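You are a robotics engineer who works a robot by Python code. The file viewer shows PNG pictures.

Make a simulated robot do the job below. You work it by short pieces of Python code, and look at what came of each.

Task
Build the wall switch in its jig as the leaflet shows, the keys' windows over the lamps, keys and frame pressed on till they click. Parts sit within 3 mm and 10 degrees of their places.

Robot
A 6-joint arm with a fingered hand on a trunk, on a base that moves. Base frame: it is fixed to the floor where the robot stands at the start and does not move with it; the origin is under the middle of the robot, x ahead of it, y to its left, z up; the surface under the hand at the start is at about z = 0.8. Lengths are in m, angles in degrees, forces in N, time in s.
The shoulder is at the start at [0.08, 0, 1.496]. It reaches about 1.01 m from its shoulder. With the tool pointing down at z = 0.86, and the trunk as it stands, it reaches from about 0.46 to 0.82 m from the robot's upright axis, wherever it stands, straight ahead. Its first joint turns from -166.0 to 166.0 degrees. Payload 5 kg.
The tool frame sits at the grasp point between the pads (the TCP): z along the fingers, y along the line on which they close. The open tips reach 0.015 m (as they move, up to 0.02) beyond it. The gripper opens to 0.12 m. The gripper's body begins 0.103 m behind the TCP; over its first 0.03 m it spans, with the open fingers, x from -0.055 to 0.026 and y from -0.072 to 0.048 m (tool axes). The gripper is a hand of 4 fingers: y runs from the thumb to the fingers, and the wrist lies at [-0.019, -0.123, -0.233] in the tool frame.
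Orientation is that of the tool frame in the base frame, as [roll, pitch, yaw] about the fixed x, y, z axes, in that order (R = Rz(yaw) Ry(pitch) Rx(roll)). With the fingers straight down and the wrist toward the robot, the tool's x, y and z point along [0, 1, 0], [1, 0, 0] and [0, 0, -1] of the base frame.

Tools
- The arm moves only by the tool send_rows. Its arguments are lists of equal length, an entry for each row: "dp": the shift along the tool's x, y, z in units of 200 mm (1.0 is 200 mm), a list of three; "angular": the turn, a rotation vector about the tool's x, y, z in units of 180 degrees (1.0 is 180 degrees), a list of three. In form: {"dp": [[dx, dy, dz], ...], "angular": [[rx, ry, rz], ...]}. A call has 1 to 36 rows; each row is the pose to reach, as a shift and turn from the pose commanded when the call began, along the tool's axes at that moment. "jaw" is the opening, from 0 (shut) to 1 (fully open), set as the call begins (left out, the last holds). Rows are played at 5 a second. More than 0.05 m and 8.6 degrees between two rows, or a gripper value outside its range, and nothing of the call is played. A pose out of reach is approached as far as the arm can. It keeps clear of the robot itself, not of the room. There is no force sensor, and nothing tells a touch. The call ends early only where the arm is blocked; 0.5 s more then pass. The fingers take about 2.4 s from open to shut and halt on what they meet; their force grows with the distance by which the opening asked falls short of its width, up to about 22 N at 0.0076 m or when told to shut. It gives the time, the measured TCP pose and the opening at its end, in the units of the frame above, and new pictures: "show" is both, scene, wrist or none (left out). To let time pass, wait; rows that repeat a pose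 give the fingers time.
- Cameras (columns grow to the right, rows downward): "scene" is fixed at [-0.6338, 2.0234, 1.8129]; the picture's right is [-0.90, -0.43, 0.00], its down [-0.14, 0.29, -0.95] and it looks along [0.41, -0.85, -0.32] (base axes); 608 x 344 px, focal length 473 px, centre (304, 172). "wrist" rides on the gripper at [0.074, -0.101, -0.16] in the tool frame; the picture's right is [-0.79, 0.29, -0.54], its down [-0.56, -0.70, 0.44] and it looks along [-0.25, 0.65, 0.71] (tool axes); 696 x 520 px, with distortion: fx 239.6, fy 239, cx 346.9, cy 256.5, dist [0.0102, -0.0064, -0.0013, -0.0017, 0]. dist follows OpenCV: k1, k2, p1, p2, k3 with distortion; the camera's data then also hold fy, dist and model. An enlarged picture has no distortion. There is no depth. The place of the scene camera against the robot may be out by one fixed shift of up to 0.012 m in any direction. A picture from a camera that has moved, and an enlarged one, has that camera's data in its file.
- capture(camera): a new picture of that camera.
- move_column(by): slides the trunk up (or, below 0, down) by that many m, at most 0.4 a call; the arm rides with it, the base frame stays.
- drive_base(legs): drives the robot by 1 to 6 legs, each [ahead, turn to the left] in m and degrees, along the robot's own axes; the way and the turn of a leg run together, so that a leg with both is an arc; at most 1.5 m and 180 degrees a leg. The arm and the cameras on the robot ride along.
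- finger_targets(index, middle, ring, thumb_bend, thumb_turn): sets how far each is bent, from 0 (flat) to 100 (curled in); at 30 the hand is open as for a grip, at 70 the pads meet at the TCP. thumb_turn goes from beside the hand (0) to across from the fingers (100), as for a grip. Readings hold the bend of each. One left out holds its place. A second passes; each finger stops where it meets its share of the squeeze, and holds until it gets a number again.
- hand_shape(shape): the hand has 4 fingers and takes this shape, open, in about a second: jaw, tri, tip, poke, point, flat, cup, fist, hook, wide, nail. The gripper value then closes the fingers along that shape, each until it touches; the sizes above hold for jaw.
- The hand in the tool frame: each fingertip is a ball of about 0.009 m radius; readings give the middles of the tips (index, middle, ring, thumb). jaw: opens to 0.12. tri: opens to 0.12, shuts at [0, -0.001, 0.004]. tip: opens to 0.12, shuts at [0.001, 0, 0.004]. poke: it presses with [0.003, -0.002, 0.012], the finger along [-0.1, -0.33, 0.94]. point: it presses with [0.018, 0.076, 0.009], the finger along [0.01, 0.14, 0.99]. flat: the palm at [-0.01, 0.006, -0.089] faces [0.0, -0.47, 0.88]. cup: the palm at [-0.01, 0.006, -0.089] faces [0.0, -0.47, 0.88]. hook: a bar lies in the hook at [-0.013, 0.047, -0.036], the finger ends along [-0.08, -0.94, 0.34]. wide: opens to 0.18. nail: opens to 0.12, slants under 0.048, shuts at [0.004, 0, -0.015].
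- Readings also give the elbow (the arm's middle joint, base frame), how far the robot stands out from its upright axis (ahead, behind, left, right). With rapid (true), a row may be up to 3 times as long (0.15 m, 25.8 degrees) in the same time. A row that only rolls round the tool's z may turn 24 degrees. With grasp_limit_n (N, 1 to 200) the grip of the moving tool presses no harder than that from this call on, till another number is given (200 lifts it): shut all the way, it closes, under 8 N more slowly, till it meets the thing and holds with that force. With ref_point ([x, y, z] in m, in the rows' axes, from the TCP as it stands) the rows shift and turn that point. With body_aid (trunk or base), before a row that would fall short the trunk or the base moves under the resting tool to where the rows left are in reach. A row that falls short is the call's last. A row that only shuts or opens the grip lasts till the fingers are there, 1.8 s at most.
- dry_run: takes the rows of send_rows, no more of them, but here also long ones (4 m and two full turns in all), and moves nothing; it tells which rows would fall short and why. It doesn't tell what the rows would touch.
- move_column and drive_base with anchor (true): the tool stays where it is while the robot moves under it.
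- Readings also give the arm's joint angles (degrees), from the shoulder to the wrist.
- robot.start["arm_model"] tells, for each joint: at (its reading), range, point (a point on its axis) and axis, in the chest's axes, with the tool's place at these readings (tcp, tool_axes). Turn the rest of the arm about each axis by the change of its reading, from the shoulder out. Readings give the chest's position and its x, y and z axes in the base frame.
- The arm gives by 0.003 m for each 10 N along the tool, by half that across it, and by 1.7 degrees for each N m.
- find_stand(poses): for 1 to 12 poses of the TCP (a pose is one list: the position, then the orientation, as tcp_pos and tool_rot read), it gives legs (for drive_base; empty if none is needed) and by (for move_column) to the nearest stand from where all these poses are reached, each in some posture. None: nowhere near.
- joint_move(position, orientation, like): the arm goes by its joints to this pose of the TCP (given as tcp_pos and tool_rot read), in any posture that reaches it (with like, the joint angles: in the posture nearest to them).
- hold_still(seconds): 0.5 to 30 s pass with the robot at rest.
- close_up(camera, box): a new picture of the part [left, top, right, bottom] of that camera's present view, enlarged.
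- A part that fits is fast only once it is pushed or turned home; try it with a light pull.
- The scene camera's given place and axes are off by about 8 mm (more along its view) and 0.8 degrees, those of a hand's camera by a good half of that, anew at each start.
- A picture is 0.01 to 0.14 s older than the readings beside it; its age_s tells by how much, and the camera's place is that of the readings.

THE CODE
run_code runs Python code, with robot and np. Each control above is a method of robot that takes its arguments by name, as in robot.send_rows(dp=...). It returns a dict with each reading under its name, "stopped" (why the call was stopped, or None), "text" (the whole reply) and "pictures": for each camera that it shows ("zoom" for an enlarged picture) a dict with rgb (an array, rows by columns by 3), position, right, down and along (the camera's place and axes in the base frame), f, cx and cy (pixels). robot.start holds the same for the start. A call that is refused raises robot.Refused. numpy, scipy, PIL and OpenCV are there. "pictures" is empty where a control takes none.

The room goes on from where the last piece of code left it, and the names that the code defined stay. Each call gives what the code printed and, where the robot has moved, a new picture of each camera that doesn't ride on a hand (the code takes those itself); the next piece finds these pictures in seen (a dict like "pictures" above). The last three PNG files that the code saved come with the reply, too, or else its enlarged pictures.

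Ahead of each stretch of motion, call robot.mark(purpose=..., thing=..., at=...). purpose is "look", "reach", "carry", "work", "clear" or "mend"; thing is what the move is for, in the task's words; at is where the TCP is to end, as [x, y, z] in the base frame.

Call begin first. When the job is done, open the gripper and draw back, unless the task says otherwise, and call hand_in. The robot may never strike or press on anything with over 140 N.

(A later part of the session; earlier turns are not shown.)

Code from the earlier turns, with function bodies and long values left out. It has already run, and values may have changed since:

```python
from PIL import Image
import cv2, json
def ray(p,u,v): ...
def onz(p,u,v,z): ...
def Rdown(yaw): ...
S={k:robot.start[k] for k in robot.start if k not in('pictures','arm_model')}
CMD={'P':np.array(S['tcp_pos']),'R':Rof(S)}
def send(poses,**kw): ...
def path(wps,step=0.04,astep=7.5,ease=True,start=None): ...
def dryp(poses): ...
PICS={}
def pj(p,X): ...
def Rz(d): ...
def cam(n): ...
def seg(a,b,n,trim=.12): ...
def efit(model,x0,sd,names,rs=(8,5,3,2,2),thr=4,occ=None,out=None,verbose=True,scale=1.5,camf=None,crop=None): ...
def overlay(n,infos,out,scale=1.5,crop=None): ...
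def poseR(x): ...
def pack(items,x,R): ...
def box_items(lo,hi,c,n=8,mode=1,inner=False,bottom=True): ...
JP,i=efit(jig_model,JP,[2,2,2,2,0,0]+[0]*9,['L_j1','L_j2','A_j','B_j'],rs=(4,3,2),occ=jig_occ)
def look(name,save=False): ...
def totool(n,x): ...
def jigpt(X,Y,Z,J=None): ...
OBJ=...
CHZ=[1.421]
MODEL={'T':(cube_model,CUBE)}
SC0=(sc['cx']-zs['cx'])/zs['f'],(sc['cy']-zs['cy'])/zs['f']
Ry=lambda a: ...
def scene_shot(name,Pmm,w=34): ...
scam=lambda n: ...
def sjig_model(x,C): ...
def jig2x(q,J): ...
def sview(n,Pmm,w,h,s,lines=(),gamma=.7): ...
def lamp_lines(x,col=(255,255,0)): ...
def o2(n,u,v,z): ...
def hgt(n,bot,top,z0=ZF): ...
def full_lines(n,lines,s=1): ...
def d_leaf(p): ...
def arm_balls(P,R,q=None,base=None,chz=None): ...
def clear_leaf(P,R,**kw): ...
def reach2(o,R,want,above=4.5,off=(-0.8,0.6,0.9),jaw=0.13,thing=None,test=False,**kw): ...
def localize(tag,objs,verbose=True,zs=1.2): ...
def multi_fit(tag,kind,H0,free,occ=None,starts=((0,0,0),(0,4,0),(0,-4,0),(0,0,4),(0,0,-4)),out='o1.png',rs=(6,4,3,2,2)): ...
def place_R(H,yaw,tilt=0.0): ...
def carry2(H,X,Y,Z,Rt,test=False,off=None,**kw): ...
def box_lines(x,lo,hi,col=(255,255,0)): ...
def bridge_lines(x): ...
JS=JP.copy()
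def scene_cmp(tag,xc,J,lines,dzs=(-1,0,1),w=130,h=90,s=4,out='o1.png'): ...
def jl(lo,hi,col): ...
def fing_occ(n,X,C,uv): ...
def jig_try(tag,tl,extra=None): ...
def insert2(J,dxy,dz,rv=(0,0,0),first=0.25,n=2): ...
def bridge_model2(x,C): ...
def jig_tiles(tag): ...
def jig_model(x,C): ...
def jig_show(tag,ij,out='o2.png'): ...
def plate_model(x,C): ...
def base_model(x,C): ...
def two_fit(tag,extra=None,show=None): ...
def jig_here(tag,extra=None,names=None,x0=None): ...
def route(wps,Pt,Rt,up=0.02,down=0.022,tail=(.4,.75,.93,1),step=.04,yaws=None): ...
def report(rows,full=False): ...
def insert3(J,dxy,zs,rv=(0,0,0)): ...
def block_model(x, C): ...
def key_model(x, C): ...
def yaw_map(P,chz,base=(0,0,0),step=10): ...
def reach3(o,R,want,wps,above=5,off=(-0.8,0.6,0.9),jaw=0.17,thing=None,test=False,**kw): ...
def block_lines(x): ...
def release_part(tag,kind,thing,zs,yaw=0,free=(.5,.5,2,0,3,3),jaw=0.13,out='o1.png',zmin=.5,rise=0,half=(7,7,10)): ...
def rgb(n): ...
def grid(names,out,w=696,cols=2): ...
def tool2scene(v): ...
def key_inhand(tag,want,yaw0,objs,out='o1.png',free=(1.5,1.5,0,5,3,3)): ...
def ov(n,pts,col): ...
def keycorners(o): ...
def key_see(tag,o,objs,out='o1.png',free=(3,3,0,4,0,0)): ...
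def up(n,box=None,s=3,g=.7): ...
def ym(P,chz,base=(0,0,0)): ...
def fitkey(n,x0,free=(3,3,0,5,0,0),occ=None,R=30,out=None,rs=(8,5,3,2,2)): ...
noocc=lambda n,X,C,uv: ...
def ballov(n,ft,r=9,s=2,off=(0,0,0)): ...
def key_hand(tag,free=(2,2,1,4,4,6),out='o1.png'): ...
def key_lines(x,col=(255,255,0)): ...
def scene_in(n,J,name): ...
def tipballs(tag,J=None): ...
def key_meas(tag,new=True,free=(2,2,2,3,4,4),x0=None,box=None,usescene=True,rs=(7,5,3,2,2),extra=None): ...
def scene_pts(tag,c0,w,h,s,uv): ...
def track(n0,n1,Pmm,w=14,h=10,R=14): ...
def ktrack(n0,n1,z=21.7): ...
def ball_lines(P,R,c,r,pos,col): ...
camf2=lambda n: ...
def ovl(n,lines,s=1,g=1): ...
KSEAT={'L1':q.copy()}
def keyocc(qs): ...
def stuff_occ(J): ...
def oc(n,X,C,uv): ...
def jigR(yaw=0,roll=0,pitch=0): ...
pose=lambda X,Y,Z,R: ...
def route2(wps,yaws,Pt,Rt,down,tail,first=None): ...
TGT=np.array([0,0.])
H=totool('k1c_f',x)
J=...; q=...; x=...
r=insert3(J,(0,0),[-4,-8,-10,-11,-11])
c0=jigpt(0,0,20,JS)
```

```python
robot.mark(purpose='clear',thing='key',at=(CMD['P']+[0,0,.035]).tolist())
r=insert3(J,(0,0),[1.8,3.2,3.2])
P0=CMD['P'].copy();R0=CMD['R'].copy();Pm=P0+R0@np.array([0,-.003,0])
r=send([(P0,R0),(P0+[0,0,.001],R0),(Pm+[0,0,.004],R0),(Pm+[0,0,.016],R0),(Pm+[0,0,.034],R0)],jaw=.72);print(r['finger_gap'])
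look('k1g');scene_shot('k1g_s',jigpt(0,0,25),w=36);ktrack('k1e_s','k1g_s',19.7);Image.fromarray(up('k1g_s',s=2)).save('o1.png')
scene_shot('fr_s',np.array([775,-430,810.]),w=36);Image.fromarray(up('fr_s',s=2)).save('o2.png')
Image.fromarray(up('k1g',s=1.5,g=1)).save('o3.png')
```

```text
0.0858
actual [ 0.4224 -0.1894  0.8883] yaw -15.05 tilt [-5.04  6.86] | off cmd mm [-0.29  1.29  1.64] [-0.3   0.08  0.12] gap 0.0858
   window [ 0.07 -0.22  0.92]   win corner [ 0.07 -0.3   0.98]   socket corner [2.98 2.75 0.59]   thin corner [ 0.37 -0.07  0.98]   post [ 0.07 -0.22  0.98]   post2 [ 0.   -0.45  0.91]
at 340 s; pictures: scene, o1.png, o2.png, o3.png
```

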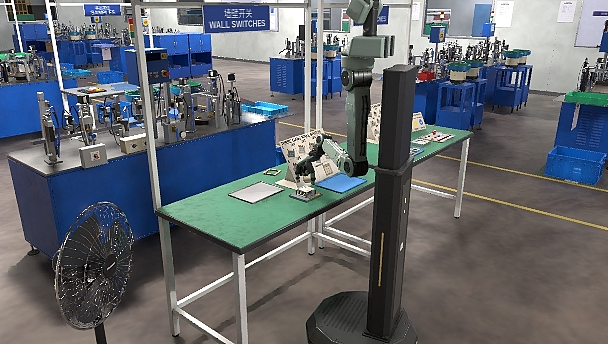

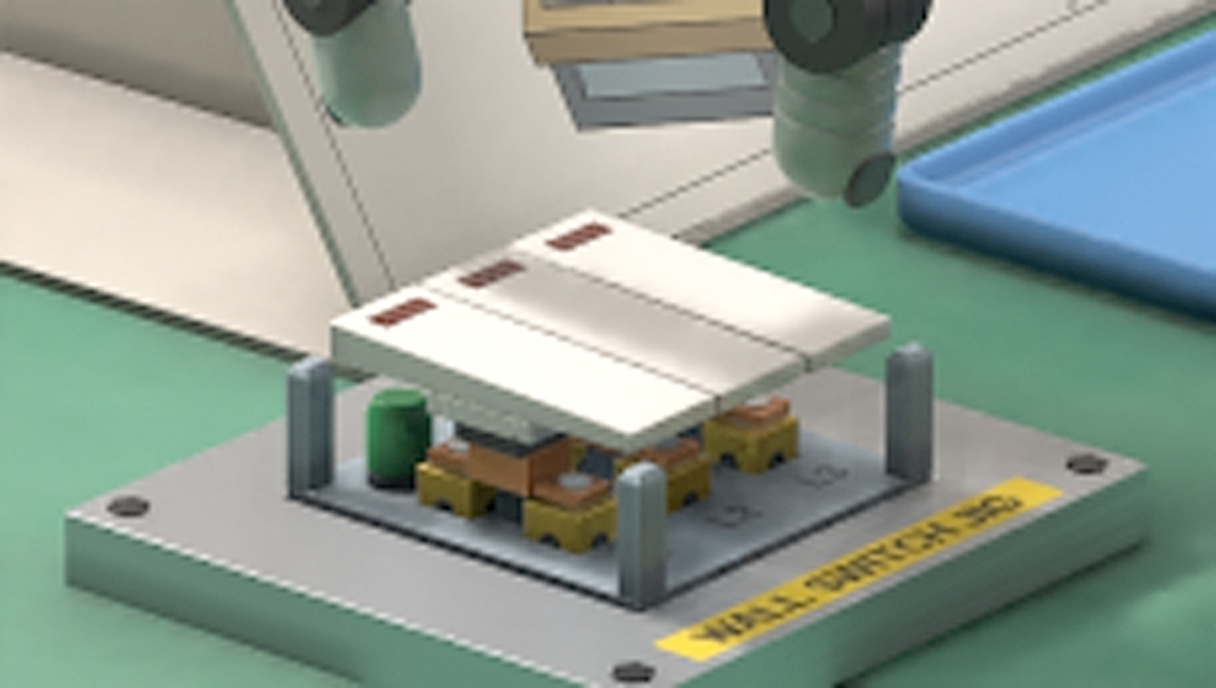

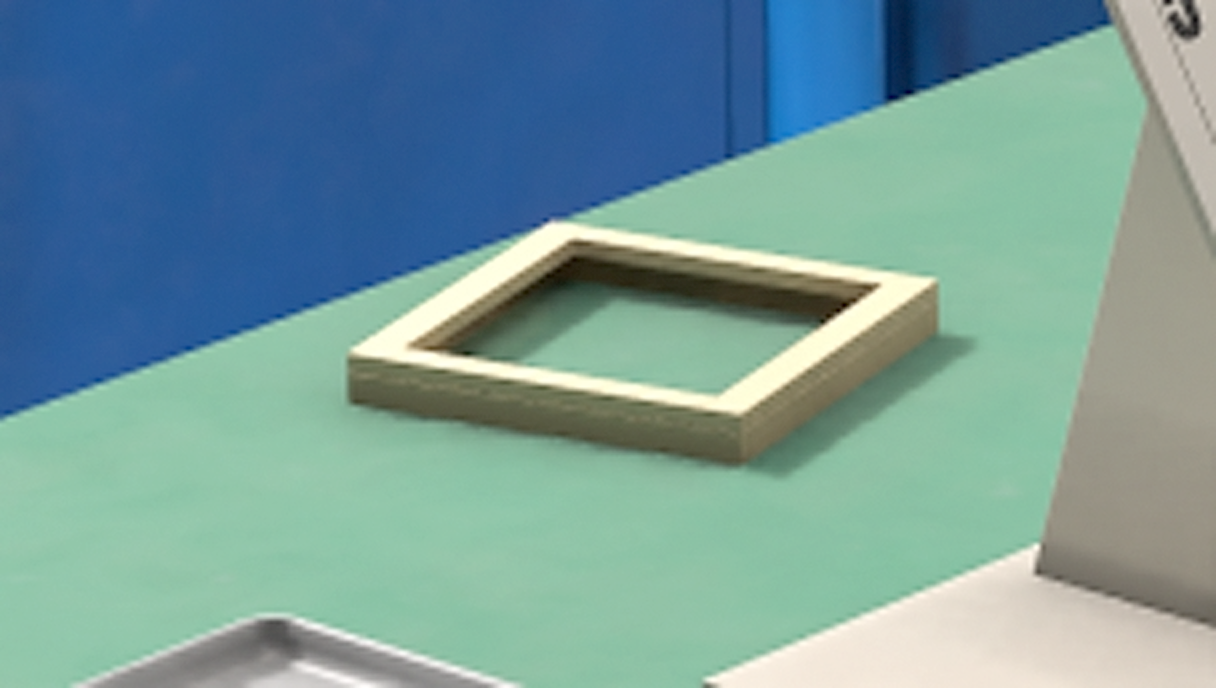

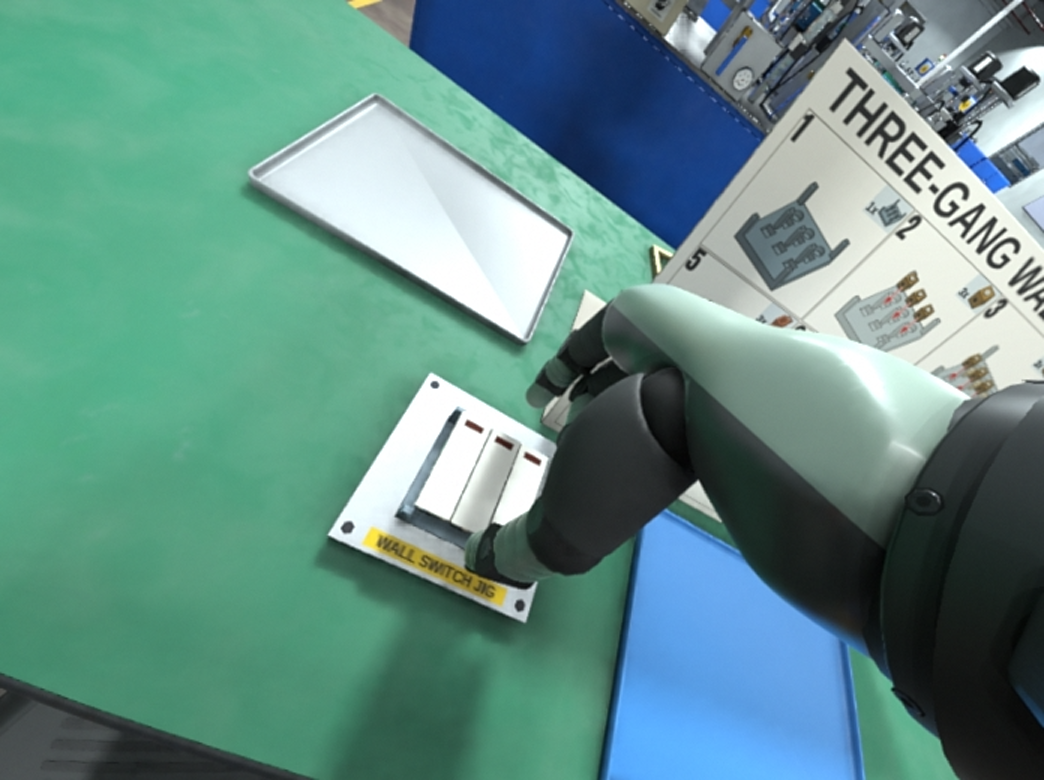

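```python
def frame_model(x,C):  # origin: bottom centre; a,b outer halves, h, ia, ib
    R=poseR(x);c=R.T@(C-x[:3]);a,b,h,ia,ib=x[6:11]
    it=box_items([-a,-b,0],[a,b,h],c,n=16,mode=0,inner=True)
    it=[((X[::5],T[::5]) if abs(T[0,2])>.9 else (X,T),m,v) for (X,T),m,v in it]
    q=[[-ia,-ib,h],[ia,-ib,h],[ia,ib,h],[-ia,ib,h]];it+=[(seg(q[k],q[(k+1)%4],16),0,True) for k in range(4)]
    return pack(it,x,R)
def cornerfit(n,pts,z,s=1):
    c=cam(n) if not n.endswith('_s') else PICS[n];return np.array([onz(c,u/s,v/s,z/1000)*1000 for u,v in pts])
ZT=804.0
for n,outer,inner in(('M_fr',[(108,666-520),(294,575-520),(599,829-520),(482,953-520)],[(166,688-520),(314,609-520),(562,818-520),(459,917-520)]),
                     ('Z_fr',[(835-696,667-520),(917-696,547-520),(1230-696,777-520),(1198-696,910-520)],[(883-696,682-520),(945-696,582-520),(1199-696,764-520),(1169-696,877-520)])):
    pts=lambda L:[(u,v*517/520) for u,v in L]
    O=cornerfit(n,pts(outer),ZT+11.5);I=cornerfit(n,pts(inner),ZT+11.5);print(n,O[:,:2].round(1).tolist(),np.linalg.norm(O-np.roll(O,1,0),axis=1).round(1),np.linalg.norm(I-np.roll(I,1,0),axis=1).round(1),O.mean(0).round(1))
O=cornerfit('fr_s',[(348,355),(555,221),(938,280),(743,414)],ZT+11.5,2);I=cornerfit('fr_s',[(406,348),(571,240),(880,287),(717,398)],ZT+11.5,2);print(O[:,:2].round(1).tolist(),np.linalg.norm(O-np.roll(O,1,0),axis=1).round(1),np.linalg.norm(I-np.roll(I,1,0),axis=1).round(1),O.mean(0).round(1))
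```

```text
M_fr [[811.8, -388.9], [814.5, -474.7], [729.7, -477.1], [727.2, -392.5]] [84.7 85.8 84.8 84.6] [68.  71.4 68.5 69.8] [ 770.8 -433.3  815.5]
Z_fr [[811.0, -380.9], [813.6, -465.8], [729.8, -467.4], [727.0, -384.5]] [84.1 84.9 83.8 83. ] [67.4 69.5 67.  71. ] [ 770.3 -424.6  815.5]
[[809.8, -388.6], [812.9, -476.3], [726.3, -477.9], [723.2, -392.2]] [86.6 87.7 86.6 85.8] [69.3 70.5 69.5 71.2] [ 768.1 -433.7  815.5]
at 340 s; pictures: none, as the robot has not moved
```

```python
FR=np.array([42.6,42.6,11.5,34.2,35.6]);infos=[]
for n,c_ in(('M_fr',(770.8,-433.3)),('Z_fr',(770.3,-424.6))):
    x,i=efit(frame_model,np.r_[c_,ZT,1.7,0,0,FR],[2,2,0,2,0,0,1.5,1.5,2,1.5,1.5],[n],rs=(8,5,3,2,2),verbose=False);print(n,x.round(2),i['n'],round(i['inl'],2),i['sd'][6:].round(2));infos.append(i)
overlay('M_fr',[infos[0]],'o1.png');overlay('Z_fr',[infos[1]],'o2.png')
PICS['fr_sw']=PICS['fr_s']
x,i=efit(frame_model,np.r_[768.1,-433.7,ZT,1.7,0,0,43,43,11.5,34.5,35.6],[2,2,0,2,0,0,1.5,1.5,2,1.5,1.5],['fr_sw'],rs=(5,3,2,2),verbose=False,camf=camf2);print('scene',x.round(2),i['n'],round(i['inl'],2),i['sd'][6:].round(2));overlay('fr_sw',[i],'o3.png',2)
print(PICS['M_fr']['position'],PICS['Z_fr']['position'])
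```

```text
M_fr [ 770.84 -433.1   804.      1.91    0.      0.     42.54   42.74   11.66   34.11   35.57] 172 0.93 [0.03 0.07 0.06 0.03 0.06]
Z_fr [ 770.53 -425.54  804.      1.79    0.      0.     42.15   42.19   11.34   33.73   34.93] 152 0.97 [0.04 0.09 0.05 0.03 0.08]
scene [ 769.94 -435.66  804.      1.87    0.      0.     43.65   43.5    10.74   34.75   35.71] 172 0.95 [0.08 0.14 0.1  0.08 0.15]
[ 0.6642 -0.0739  0.9883] [0.7303 0.0387 0.9835]
at 340 s; pictures: o1.png, o2.png, o3.png
```

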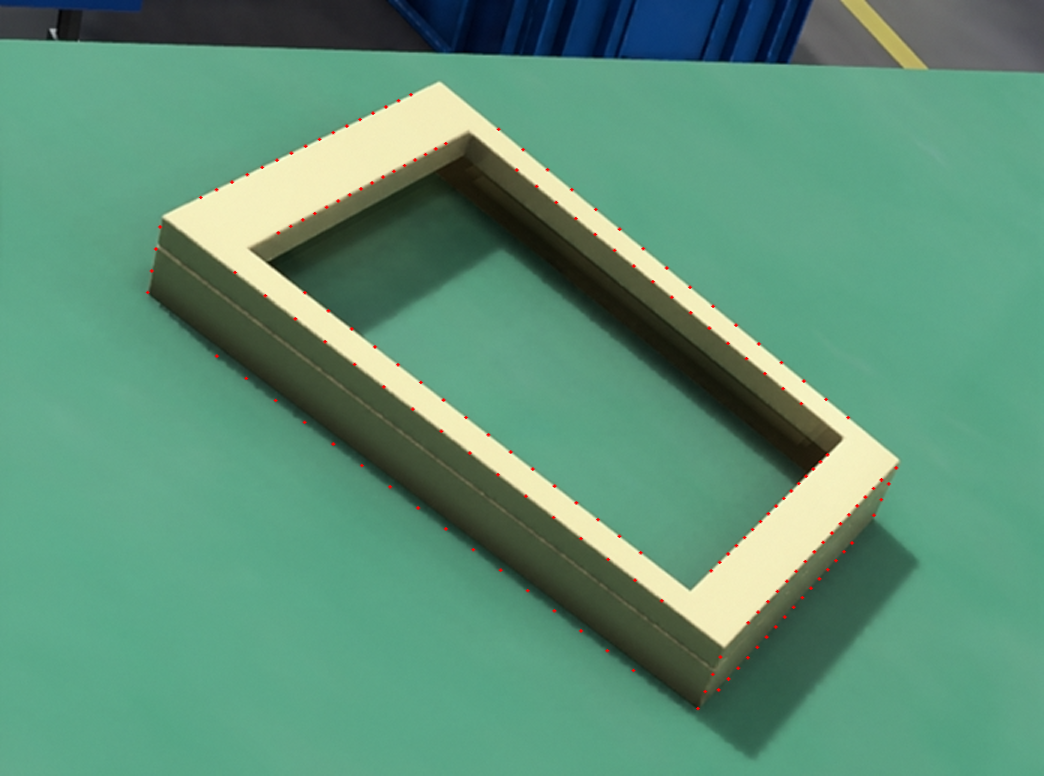

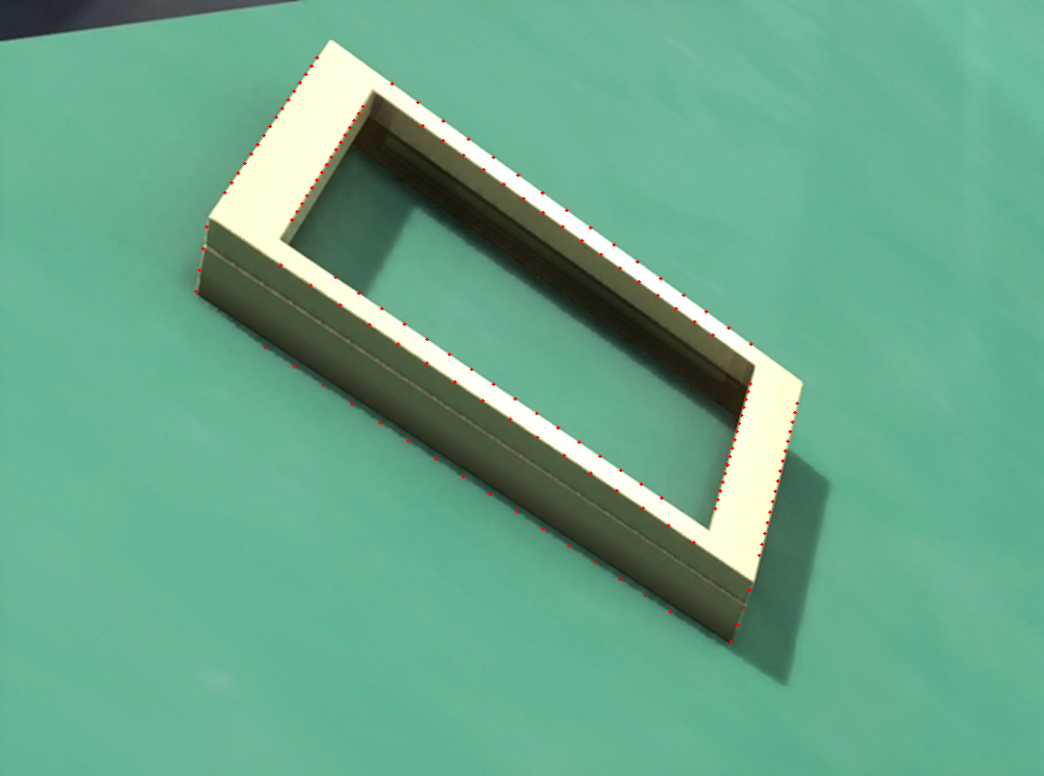

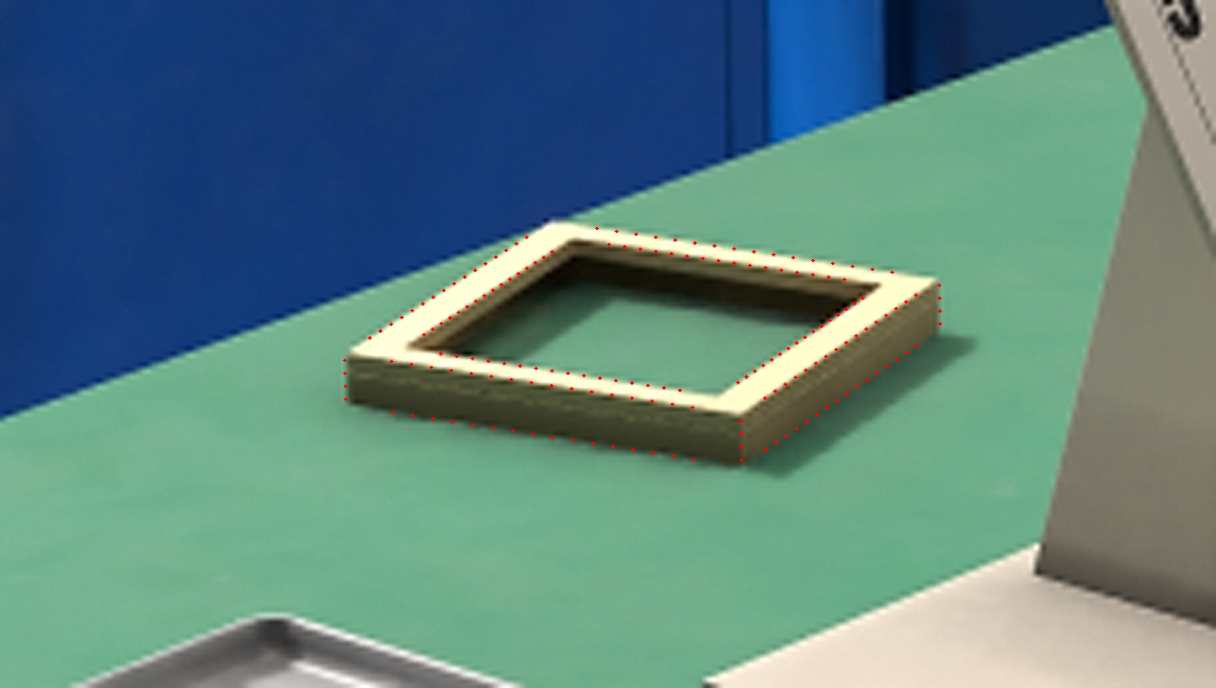

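```python
FRD=np.array([43,43,11.2,34.5,35.9]);MODEL['F']=(frame_model,list(FRD));OBJ['F']=np.array([770.5,-433.5,ZT,1.9])
print(S['stands out'],S['robot x, y, heading'],S['trunk travel left (down, up)'],S['elbow'])
z=robot.close_up(camera='scene',box=[140,150,480,344])['pictures']['zoom'];z=dict(z);z['cx']+=SC0[0]*z['f'];z['cy']+=SC0[1]*z['f'];PICS['fl_s']=z
im=up('fl_s',s=2).copy()
def draw(im,p,L,col,s=2):
    cv2.polylines(im,[np.round((pj(p,np.array(L,float))+.5)*s*16).astype(np.int32)],False,col,1,cv2.LINE_AA,4)
for x_ in np.arange(-.4,.81,.2): draw(im,z,[[x_,-.4,0],[x_,.8,0]],(255,255,0) if abs(x_)>.01 else (255,0,0))
for y_ in np.arange(-.4,.81,.2): draw(im,z,[[-.4,y_,0],[.8,y_,0]],(255,255,0) if abs(y_)>.01 else (255,0,0))
Image.fromarray(im).save('o1.png')
print(robot.find_stand(poses=[[.7705,-.4335,.818,180,0,2]])['text'][:400])
```

```text
[0.495, 0.296, 0.338, 0.338] [0.0032, 0.0011, -0.1] [-0.785, 0.055] [0.0592, 0.0154, 1.0939]
legs: [[0.0, -45.0], [0.2121, 0.0], [0.0, 45.0]]
by: -0.2
at 340 s; pictures: scene, o1.png
```

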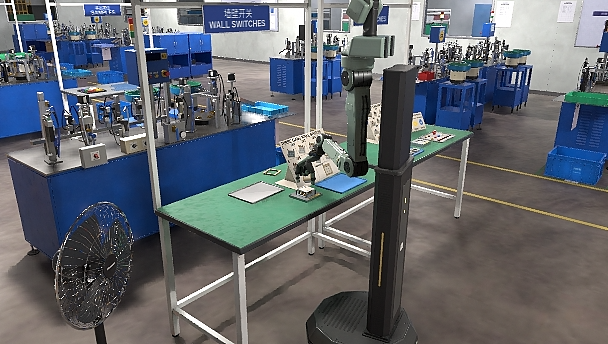

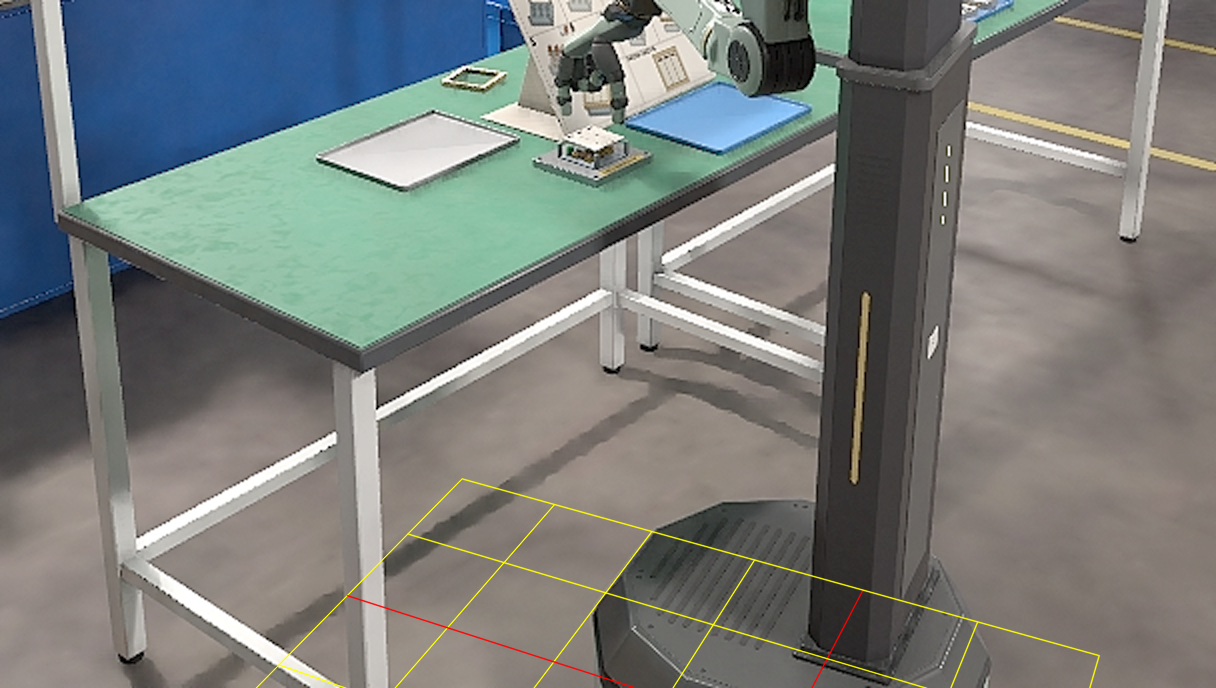

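```python
z=PICS['fl_s']
print('front-left top',onz(z,360/2,350/2,.804),'back-left top',onz(z,60/2,210/2,.804),'back-left foot',onz(z,130/2,660/2,0),'back-right foot',onz(z,612/2,370/2,0),'edge',onz(z,835/2,113/2,.804))
RF=Rdown(-88.1);PF=(OBJ['F'][:3]-RF@np.array([0,-3,13.5]))/1000;RJ=Rdown(-104.6);PJ=(jigpt(0,0,8)-RJ@np.array([0,-3,13.5]))/1000
res=[]
for bx,by in [(.12,.1),(.16,.1),(.2,.1),(.12,.15),(.16,.15),(.2,.15),(.16,.2),(.2,.2),(.24,.2),(.2,.25)]:
  for hd in (0,-20):
    for chz in(1.30,1.36,1.42,1.502):
        b=(bx,by,hd);bear=np.degrees(np.arctan2(-.31-by,.747-bx))
        c1=clear_leaf(PF,RF,q=np.array([-(bear-hd),50,0,40,-30,-100,50.]),base=b,chz=chz);c2=clear_leaf(PJ,RJ,q=np.array([-(bear-hd),-5,0,115,-30,-100,60.]),base=b,chz=chz)
        if c1[3]<.5 and c2[3]<.5: print(b,chz,'frame',c1[0],c1[1],c1[2][[0,1,3,4,5,6]],'jig',c2[0],c2[2][[0,1,3,4,5,6]],c2[4])
```

```text
front-left top [0.4157 0.4837 0.804 ] back-left top [1.0463 0.3166 0.804 ] back-left foot [1.022  0.2969 0.    ] back-right foot [ 0.7106 -0.904   0.    ] edge [ 0.14   -0.5651  0.804 ]
(0.12, 0.1, 0) 1.3 frame -7.0 23 [ 37.  52.  39. -30. -69.  56.] jig 84.0 [  36.   -7.  135.  -36. -109.   50.] 823
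(0.12, 0.1, -20) 1.3 frame -11.0 23 [ 15.  49.  46. -30. -73.  57.] jig 84.0 [  11.   -8.  137.  -38. -111.   54.] 824
(0.12, 0.1, -20) 1.36 frame -9.0 23 [ 15.  52.  30. -33. -62.  64.] jig 84.0 [  11.  -13.  129.  -36. -102.   61.] 886
(0.16, 0.1, 0) 1.3 frame -1.0 23 [ 39.  45.  54. -28. -74.  51.] jig 84.0 [  41.  -11.  139.  -34. -106.   47.] 825
(0.16, 0.1, 0) 1.36 frame -3.0 23 [ 39.  45.  43. -30. -65.  56.] jig 84.0 [ 41. -16. 132. -33. -96.  54.] 890
(0.16, 0.1, -20) 1.3 frame -5.0 23 [ 17.  42.  59. -29. -77.  51.] jig 84.0 [  16.  -13.  141.  -36. -108.   51.] 827
(0.16, 0.1, -20) 1.36 frame -7.0 23 [ 17.  42.  49. -30. -69.  57.] jig 84.0 [ 16. -18. 133. -35. -99.  58.] 892
(0.16, 0.1, -20) 1.42 frame -1.0 23 [ 17.  46.  31. -34. -57.  65.] jig 84.0 [ 16. -20. 124. -34. -89.  65.] 956
(0.2, 0.1, 0) 1.3 frame 5.0 23 [ 42.  39.  65. -27. -78.  46.] jig 84.0 [  48.  -16.  143.  -31. -102.   43.] 830
(0.2, 0.1, 0) 1.36 frame 3.0 23 [ 42.  38.  56. -28. -69.  51.] jig 84.0 [ 48. -20. 135. -30. -92.  49.] 896
(0.2, 0.1, 0) 1.42 frame 3.0 23 [ 42.  40.  42. -31. -59.  57.] jig 84.0 [ 48. -22. 126. -30. -82.  55.] 961
(0.2, 0.1, -20) 1.3 frame 1.0 23 [ 19.  36.  69. -27. -81.  47.] jig 84.0 [  22.  -18.  145.  -33. -104.   47.] 833
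(0.2, 0.1, -20) 1.36 frame -1.0 23 [ 19.  36.  61. -28. -72.  52.] jig 84.0 [ 22. -23. 137. -32. -94.  54.] 901
(0.2, 0.1, -20) 1.42 frame -2.0 23 [ 19.  37.  48. -31. -62.  58.] jig 84.0 [ 22. -25. 128. -32. -85.  60.] 966
(0.12, 0.15, -20) 1.3 frame -4.0 23 [ 18.  60.  24. -31. -62.  60.] jig 84.0 [  19.   -4.  133.  -35. -108.   48.] 823
(0.16, 0.15, 0) 1.3 frame 4.0 22 [ 42.  53.  38. -28. -66.  52.] jig 84.0 [  49.   -6.  135.  -31. -103.   42.] 823
(0.16, 0.15, -20) 1.3 frame 1.0 23 [ 20.  49.  46. -28. -70.  51.] jig 84.0 [  24.   -9.  137.  -33. -105.   45.] 824
(0.16, 0.15, -20) 1.36 frame 1.0 23 [ 20.  51.  31. -31. -59.  58.] jig 84.0 [ 24. -13. 129. -32. -95.  51.] 887
(0.2, 0.15, 0) 1.3 frame 9.0 22 [ 45.  45.  53. -26. -71.  46.] jig 84.0 [  56.  -10.  138.  -28. -101.   37.] 824
(0.2, 0.15, 0) 1.36 frame 7.0 22 [ 45.  46.  41. -28. -61.  51.] jig 84.0 [ 56. -14. 130. -27. -90.  43.] 888
(0.2, 0.15, -20) 1.3 frame 7.0 23 [ 23.  42.  59. -26. -75.  46.] jig 84.0 [  31.  -13.  140.  -30. -102.   41.] 826
(0.2, 0.15, -20) 1.36 frame 4.0 22 [ 23.  42.  48. -28. -66.  51.] jig 84.0 [ 31. -17. 133. -29. -91.  46.] 891
(0.2, 0.15, -20) 1.42 frame 7.0 22 [ 23.  47.  30. -32. -53.  60.] jig 84.0 [ 31. -19. 124. -29. -82.  52.] 955
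(0.16, 0.2, -20) 1.3 frame 6.0 22 [ 24.  62.  19. -30. -57.  56.] jig 84.0 [  31.   -3.  132.  -30. -102.   40.] 823
(0.2, 0.2, 0) 1.3 frame 11.0 22 [ 48.  55.  33. -26. -61.  48.] jig 84.0 [ 61.  -4. 132. -25. -99.  33.] 823
(0.2, 0.2, -20) 1.3 frame 9.0 22 [ 26.  50.  44. -26. -67.  47.] jig 84.0 [  37.   -7.  135.  -27. -100.   36.] 823
(0.2, 0.2, -20) 1.36 frame 10.0 22 [ 26.  54.  26. -30. -54.  54.] jig 84.0 [ 37. -11. 128. -26. -90.  41.] 885
(0.24, 0.2, 0) 1.3 frame 16.0 22 [ 50.  48.  48. -24. -67.  41.] jig 84.0 [ 68.  -6. 134. -21. -97.  28.] 823
(0.24, 0.2, 0) 1.36 frame 15.0 22 [ 50.  50.  34. -26. -56.  47.] jig 84.0 [ 68. -10. 127. -21. -86.  32.] 885
(0.24, 0.2, -20) 1.3 frame 15.0 22 [ 28.  44.  56. -24. -71.  42.] jig 84.0 [ 45.  -9. 138. -23. -98.  30.] 824
(0.24, 0.2, -20) 1.36 frame 12.0 22 [ 28.  44.  45. -26. -61.  47.] jig 84.0 [ 45. -14. 130. -23. -87.  35.] 887
(0.24, 0.2, -20) 1.42 frame 17.0 22 [ 28.  51.  21. -32. -47.  57.] jig 84.0 [ 45. -16. 122. -23. -77.  39.] 950
at 340 s; pictures: none, as the robot has not moved
```

```python
LEG=np.array([.425,.455])
for bx,by,hd in [(.25,0,0),(.3,0,0),(.34,0,0),(.38,0,0),(.25,.05,15),(.3,.04,10),(.34,.04,10),(.3,.08,25),(.25,.1,0),(.3,.08,0),(.2,.12,0)]:
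    o=[]
    for chz in(1.36,1.42,1.46,1.502,1.55):
        b=(bx,by,hd);bear=np.degrees(np.arctan2(-.31-by,.747-bx))
        c1=clear_leaf(PF,RF,q=np.array([-(bear-hd),40,0,40,-30,-70,50.]),base=b,chz=chz)
        o.append((chz,c1[0],c1[1],int(c1[2][3])) if c1[3]<.5 else None)
    print(b,'leg %.2f'%np.linalg.norm(LEG-[bx,by]),o)
print('lean')
for lean in(8,15):
  R=Ry(lean)@RF;P=(OBJ['F'][:3]+[0,0,10]-R@np.array([0,-3,3.5]))/1000;R2=Rz(-16.5)@R;P2=(jigpt(0,0,18)-R2@np.array([0,-3,3.5]))/1000
  for bx,by,hd in [(.18,.12,-15),(.2,.1,-15),(.22,.1,-15),(.24,.08,0),(.24,.08,-20)]:
    o=[]
    for chz in(1.30,1.33,1.36,1.40):
        b=(bx,by,hd);bear=np.degrees(np.arctan2(-.31-by,.747-bx))
        c1=clear_leaf(P,R,q=np.array([-(bear-hd),40,0,40,-30,-70,50.]),base=b,chz=chz);c2=clear_leaf(P2,R2,q=np.array([-(bear-hd),-5,0,115,-30,-100,60.]),base=b,chz=chz)
        o.append((chz,c1[0],int(c1[2][3]),'|',c2[0],int(c2[2][1]),int(c2[2][3])) if c1[3]<.5 and c2[3]<.5 else None)
    print(lean,b,'leg %.2f'%np.linalg.norm(LEG-[bx,by]),o)
```

```text
(0.25, 0, 0) leg 0.49 [(1.36, -4.0, 23, 84), (1.42, -6.0, 23, 75), (1.46, -7.0, 23, 68), (1.502, -5.0, 23, 58), (1.55, 6.0, 22, 44)]
(0.3, 0, 0) leg 0.47 [(1.36, 5.0, 23, 93), (1.42, 2.0, 23, 84), (1.46, 0.0, 23, 77), (1.502, 0.0, 23, 69), (1.55, 6.0, 22, 57)]
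(0.34, 0, 0) leg 0.46 [(1.36, 13.0, 23, 98), (1.42, 9.0, 23, 90), (1.46, 6.0, 22, 83), (1.502, 6.0, 22, 75), (1.55, 8.0, 22, 64)]
(0.38, 0, 0) leg 0.46 [(1.36, 21.0, 23, 103), (1.42, 15.0, 22, 95), (1.46, 12.0, 22, 89), (1.502, 11.0, 22, 81), (1.55, 12.0, 22, 70)]
(0.25, 0.05, 15) leg 0.44 [(1.36, 7.0, 23, 73), (1.42, 4.0, 22, 63), (1.46, 4.0, 22, 54), (1.502, 8.0, 22, 41), None]
(0.3, 0.04, 10) leg 0.43 [(1.36, 13.0, 23, 85), (1.42, 9.0, 22, 76), (1.46, 7.0, 22, 68), (1.502, 8.0, 22, 59), (1.55, 14.0, 22, 44)]
(0.34, 0.04, 10) leg 0.42 [(1.36, 19.0, 22, 91), (1.42, 14.0, 22, 82), (1.46, 12.0, 22, 75), (1.502, 12.0, 22, 66), (1.55, 15.0, 22, 54)]
(0.3, 0.08, 25) leg 0.40 [(1.36, 16.0, 22, 73), (1.42, 13.0, 22, 63), (1.46, 13.0, 22, 54), (1.502, 16.0, 22, 41), None]
(0.25, 0.1, 0) leg 0.40 [(1.36, 10.0, 22, 68), (1.42, 7.0, 22, 57), (1.46, 8.0, 22, 47), (1.502, 14.0, 22, 30), None]
(0.3, 0.08, 0) leg 0.40 [(1.36, 16.0, 22, 81), (1.42, 11.0, 22, 71), (1.46, 10.0, 22, 64), (1.502, 12.0, 22, 53), (1.55, 19.0, 22, 36)]
(0.2, 0.12, 0) leg 0.40 [(1.36, 5.0, 22, 51), (1.42, 7.0, 22, 34), None, None, None]
lean
8 (0.18, 0.12, -15) leg 0.42 [(1.3, 14.0, 49, '|', 81.0, -9, 137), (1.33, 13.0, 44, '|', 81.0, -11, 134), (1.36, 14.0, 36, '|', 81.0, -13, 130), None]
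8 (0.2, 0.1, -15) leg 0.42 [(1.3, 17.0, 60, '|', 81.0, -13, 141), (1.33, 14.0, 56, '|', 81.0, -15, 137), (1.36, 12.0, 50, '|', 81.0, -17, 133), (1.4, 14.0, 41, '|', 81.0, -19, 127)]
8 (0.22, 0.1, -15) leg 0.41 [(1.3, 21.0, 66, '|', 81.0, -15, 143), (1.33, 18.0, 61, '|', 81.0, -18, 139), (1.36, 15.0, 56, '|', 81.0, -20, 135), (1.4, 15.0, 48, '|', 81.0, -21, 129)]
8 (0.24, 0.08, 0) leg 0.42 [(1.3, 26.0, 71, '|', 81.0, -18, 145), (1.33, 22.0, 67, '|', 81.0, -20, 141), (1.36, 19.0, 62, '|', 81.0, -22, 136), (1.4, 18.0, 55, '|', 81.0, -24, 131)]
8 (0.24, 0.08, -20) leg 0.42 [(1.3, 22.0, 75, '|', 81.0, -20, 146), (1.33, 19.0, 71, '|', 81.0, -23, 142), (1.36, 16.0, 67, '|', 81.0, -25, 138), (1.4, 13.0, 60, '|', 81.0, -26, 132)]
15 (0.18, 0.12, -15) leg 0.42 [None, (1.33, 30.0, 27, '|', 78.0, -8, 130), None, None]
15 (0.2, 0.1, -15) leg 0.42 [None, (1.33, 26.0, 46, '|', 78.0, -12, 133), (1.36, 27.0, 38, '|', 78.0, -13, 130), (1.4, 41.0, 20, '|', 78.0, -15, 124)]
15 (0.22, 0.1, -15) leg 0.41 [(1.3, 33.0, 57, '|', 78.0, -12, 139), (1.33, 30.0, 53, '|', 78.0, -14, 135), (1.36, 29.0, 47, '|', 78.0, -16, 131), (1.4, 33.0, 36, '|', 78.0, -17, 126)]
15 (0.24, 0.08, 0) leg 0.42 [(1.3, 38.0, 63, '|', 78.0, -14, 141), (1.33, 35.0, 59, '|', 78.0, -16, 137), (1.36, 33.0, 54, '|', 78.0, -18, 133), (1.4, 34.0, 45, '|', 78.0, -20, 128)]
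15 (0.24, 0.08, -20) leg 0.42 [(1.3, 33.0, 68, '|', 78.0, -16, 143), (1.33, 30.0, 64, '|', 78.0, -19, 139), (1.36, 27.0, 59, '|', 78.0, -21, 135), (1.4, 26.0, 51, '|', 78.0, -22, 129)]
at 340 s; pictures: none, as the robot has not moved
```

```python
def arc_end(d,a):
    t=np.radians(a);return (d*np.sin(t)/t,d*(1-np.cos(t))/t,a) if a else (d,0,0)
def equiv(P,R,b,chz):
    Rb=Rz(b[2]);return Rb.T@(np.array(P)-[b[0],b[1],0])+[0,0,CHZ[0]-chz],Rb.T@R
def ok_equiv(P,R,b,chz):
    p,r=equiv(P,R,b,chz);rows=path([(p,r)],step=.045,astep=8);rows=rows[::max(1,int(np.ceil(len(rows)/30)))]+[rows[-1]]
    return dryp(rows)
for lean in(15,20):
  R=Ry(lean)@RF;P=(OBJ['F'][:3]+[0,0,10]-R@np.array([0,-3,3.5]))/1000;R2=Rz(-16.5)@R;P2=(jigpt(0,0,18)-R2@np.array([0,-3,3.5]))/1000
  for d,a in [(.25,30),(.28,20),(.28,30),(.31,15),(.31,25),(.34,10),(.34,20),(.37,15)]:
    o=[];b=arc_end(d,a)
    for chz in(1.36,1.42,1.46,1.502):
        bear=np.degrees(np.arctan2(-.31-b[1],.747-b[0]))
        c1=clear_leaf(P,R,q=np.array([-(bear-a),40,0,40,-30,-70,50.]),base=b,chz=chz);c2=clear_leaf(P2,R2,q=np.array([-(bear-a),-5,0,115,-30,-100,60.]),base=b,chz=chz)
        o.append((chz,c1[0],int(c1[2][3]),'|',int(c2[2][0]),int(c2[2][1]),int(c2[2][3])) if c1[3]<.5 and c2[3]<.5 else None)
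    print(lean,d,a,np.round(b[:2],3),'leg %.2f'%np.linalg.norm(LEG-b[:2]),o)
```

```text
15 0.25 30 [0.239 0.064] leg 0.43 [(1.36, 36.0, 43, '|', 76, -14, 130), (1.42, 55.0, 12, '|', 76, -17, 122), None, None]
15 0.28 20 [0.274 0.048] leg 0.43 [(1.36, 39.0, 63, '|', 69, -22, 136), (1.42, 38.0, 51, '|', 69, -24, 127), (1.46, 44.0, 39, '|', 69, -24, 120), None]
15 0.28 30 [0.267 0.072] leg 0.41 [(1.36, 42.0, 51, '|', 82, -16, 132), (1.42, 47.0, 34, '|', 82, -19, 123), None, None]
15 0.31 15 [0.306 0.04 ] leg 0.43 [(1.36, 44.0, 73, '|', 69, -27, 139), (1.42, 40.0, 63, '|', 69, -29, 130), (1.46, 42.0, 54, '|', 69, -29, 123), (1.502, 50.0, 41, '|', 69, -29, 116)]
15 0.31 25 [0.3   0.067] leg 0.41 [(1.36, 48.0, 63, '|', 83, -21, 135), (1.42, 47.0, 51, '|', 83, -23, 126), (1.46, 51.0, 40, '|', 83, -23, 120), None]
15 0.34 10 [0.338 0.03 ] leg 0.43 [(1.36, 49.0, 82, '|', 71, -33, 142), (1.42, 44.0, 73, '|', 71, -34, 132), (1.46, 43.0, 65, '|', 71, -34, 125), (1.502, 47.0, 55, '|', 71, -33, 118)]
15 0.34 20 [0.333 0.059] leg 0.41 [(1.36, 54.0, 73, '|', 85, -26, 138), (1.42, 50.0, 63, '|', 85, -28, 129), (1.46, 51.0, 54, '|', 85, -28, 122), (1.502, 56.0, 42, '|', 85, -27, 115)]
15 0.37 15 [0.366 0.048] leg 0.41 [(1.36, 59.0, 82, '|', 89, -31, 141), (1.42, 53.0, 73, '|', 89, -32, 131), (1.46, 53.0, 66, '|', 89, -32, 124), (1.502, 55.0, 56, '|', 89, -31, 117)]
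20 0.25 30 [0.239 0.064] leg 0.43 [(1.36, 46.0, 32, '|', 74, -12, 128), None, None, None]
20 0.28 20 [0.274 0.048] leg 0.43 [(1.36, 46.0, 57, '|', 66, -19, 133), (1.42, 47.0, 43, '|', 66, -21, 124), (1.46, 60.0, 26, '|', 66, -22, 118), None]
20 0.28 30 [0.267 0.072] leg 0.41 [(1.36, 50.0, 43, '|', 80, -14, 129), None, None, None]
20 0.31 15 [0.306 0.04 ] leg 0.43 [(1.36, 52.0, 68, '|', 66, -25, 137), (1.42, 48.0, 57, '|', 66, -27, 128), (1.46, 51.0, 47, '|', 66, -27, 121), (1.502, 65.0, 31, '|', 66, -26, 114)]
20 0.31 25 [0.3   0.067] leg 0.41 [(1.36, 55.0, 57, '|', 80, -19, 133), (1.42, 56.0, 44, '|', 80, -21, 124), (1.46, 67.0, 28, '|', 80, -21, 118), None]
20 0.34 10 [0.338 0.03 ] leg 0.43 [(1.36, 58.0, 78, '|', 66, -31, 140), (1.42, 51.0, 68, '|', 66, -32, 130), (1.46, 51.0, 60, '|', 66, -32, 124), (1.502, 57.0, 49, '|', 66, -31, 116)]
20 0.34 20 [0.333 0.059] leg 0.41 [(1.36, 62.0, 69, '|', 81, -24, 136), (1.42, 58.0, 58, '|', 81, -26, 127), (1.46, 61.0, 48, '|', 81, -26, 120), (1.502, 72.0, 32, '|', 81, -25, 113)]
20 0.37 15 [0.366 0.048] leg 0.41 [(1.36, 69.0, 78, '|', 83, -29, 139), (1.42, 62.0, 69, '|', 83, -30, 130), (1.46, 62.0, 61, '|', 83, -30, 123), (1.502, 67.0, 50, '|', 83, -29, 115)]
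at 340 s; pictures: none, as the robot has not moved
```

```python
z=robot.close_up(camera='scene',box=[290,0,470,344])['pictures']['zoom'];z=dict(z);z['cx']+=SC0[0]*z['f'];z['cy']+=SC0[1]*z['f'];PICS['col_s']=z;print(z['rgb'].shape)
z=robot.close_up(camera='scene',box=[290,230,470,344])['pictures']['zoom'];z=dict(z);z['cx']+=SC0[0]*z['f'];z['cy']+=SC0[1]*z['f'];PICS['col2_s']=z
im=up('col2_s',s=2,g=.5).copy()
for x_ in np.arange(-.3,.31,.1): draw(im,z,[[x_,-.3,.3],[x_,.3,.3]],(255,255,0) if abs(x_)>.01 else (255,0,0))
for y_ in np.arange(-.3,.31,.1): draw(im,z,[[-.3,y_,.3],[.3,y_,.3]],(255,255,0) if abs(y_)>.01 else (255,0,0))
Image.fromarray(im).save('o1.png')
z=PICS['fl_s']
def on_y(p,u,v,y=0):
    o,d=ray(p,u,v);return o+d*(y-o[1])/d[1]
for u,v in((840,110),(968,110),(828,400),(945,400)): print(on_y(z,u/2,v/2).round(3))
z=robot.close_up(camera='scene',box=[280,0,480,200])['pictures']['zoom'];z=dict(z);z['cx']+=SC0[0]*z['f'];z['cy']+=SC0[1]*z['f'];PICS['col3_s']=z;im=up('col3_s',s=2.5,g=.6).copy()
for x_ in np.arange(-.3,.21,.1): draw(im,z,[[x_,0,.7],[x_,0,1.8]],(255,255,0) if abs(x_)>.01 else (255,0,0),2.5)
Image.fromarray(im).save('o2.png')
```

```text
(344, 608, 3)
[-0.036  0.     1.03 ]
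[-0.204  0.     1.057]
[-0.04   0.     0.594]
[-0.204  0.     0.635]
at 340 s; pictures: o1.png, o2.png
```

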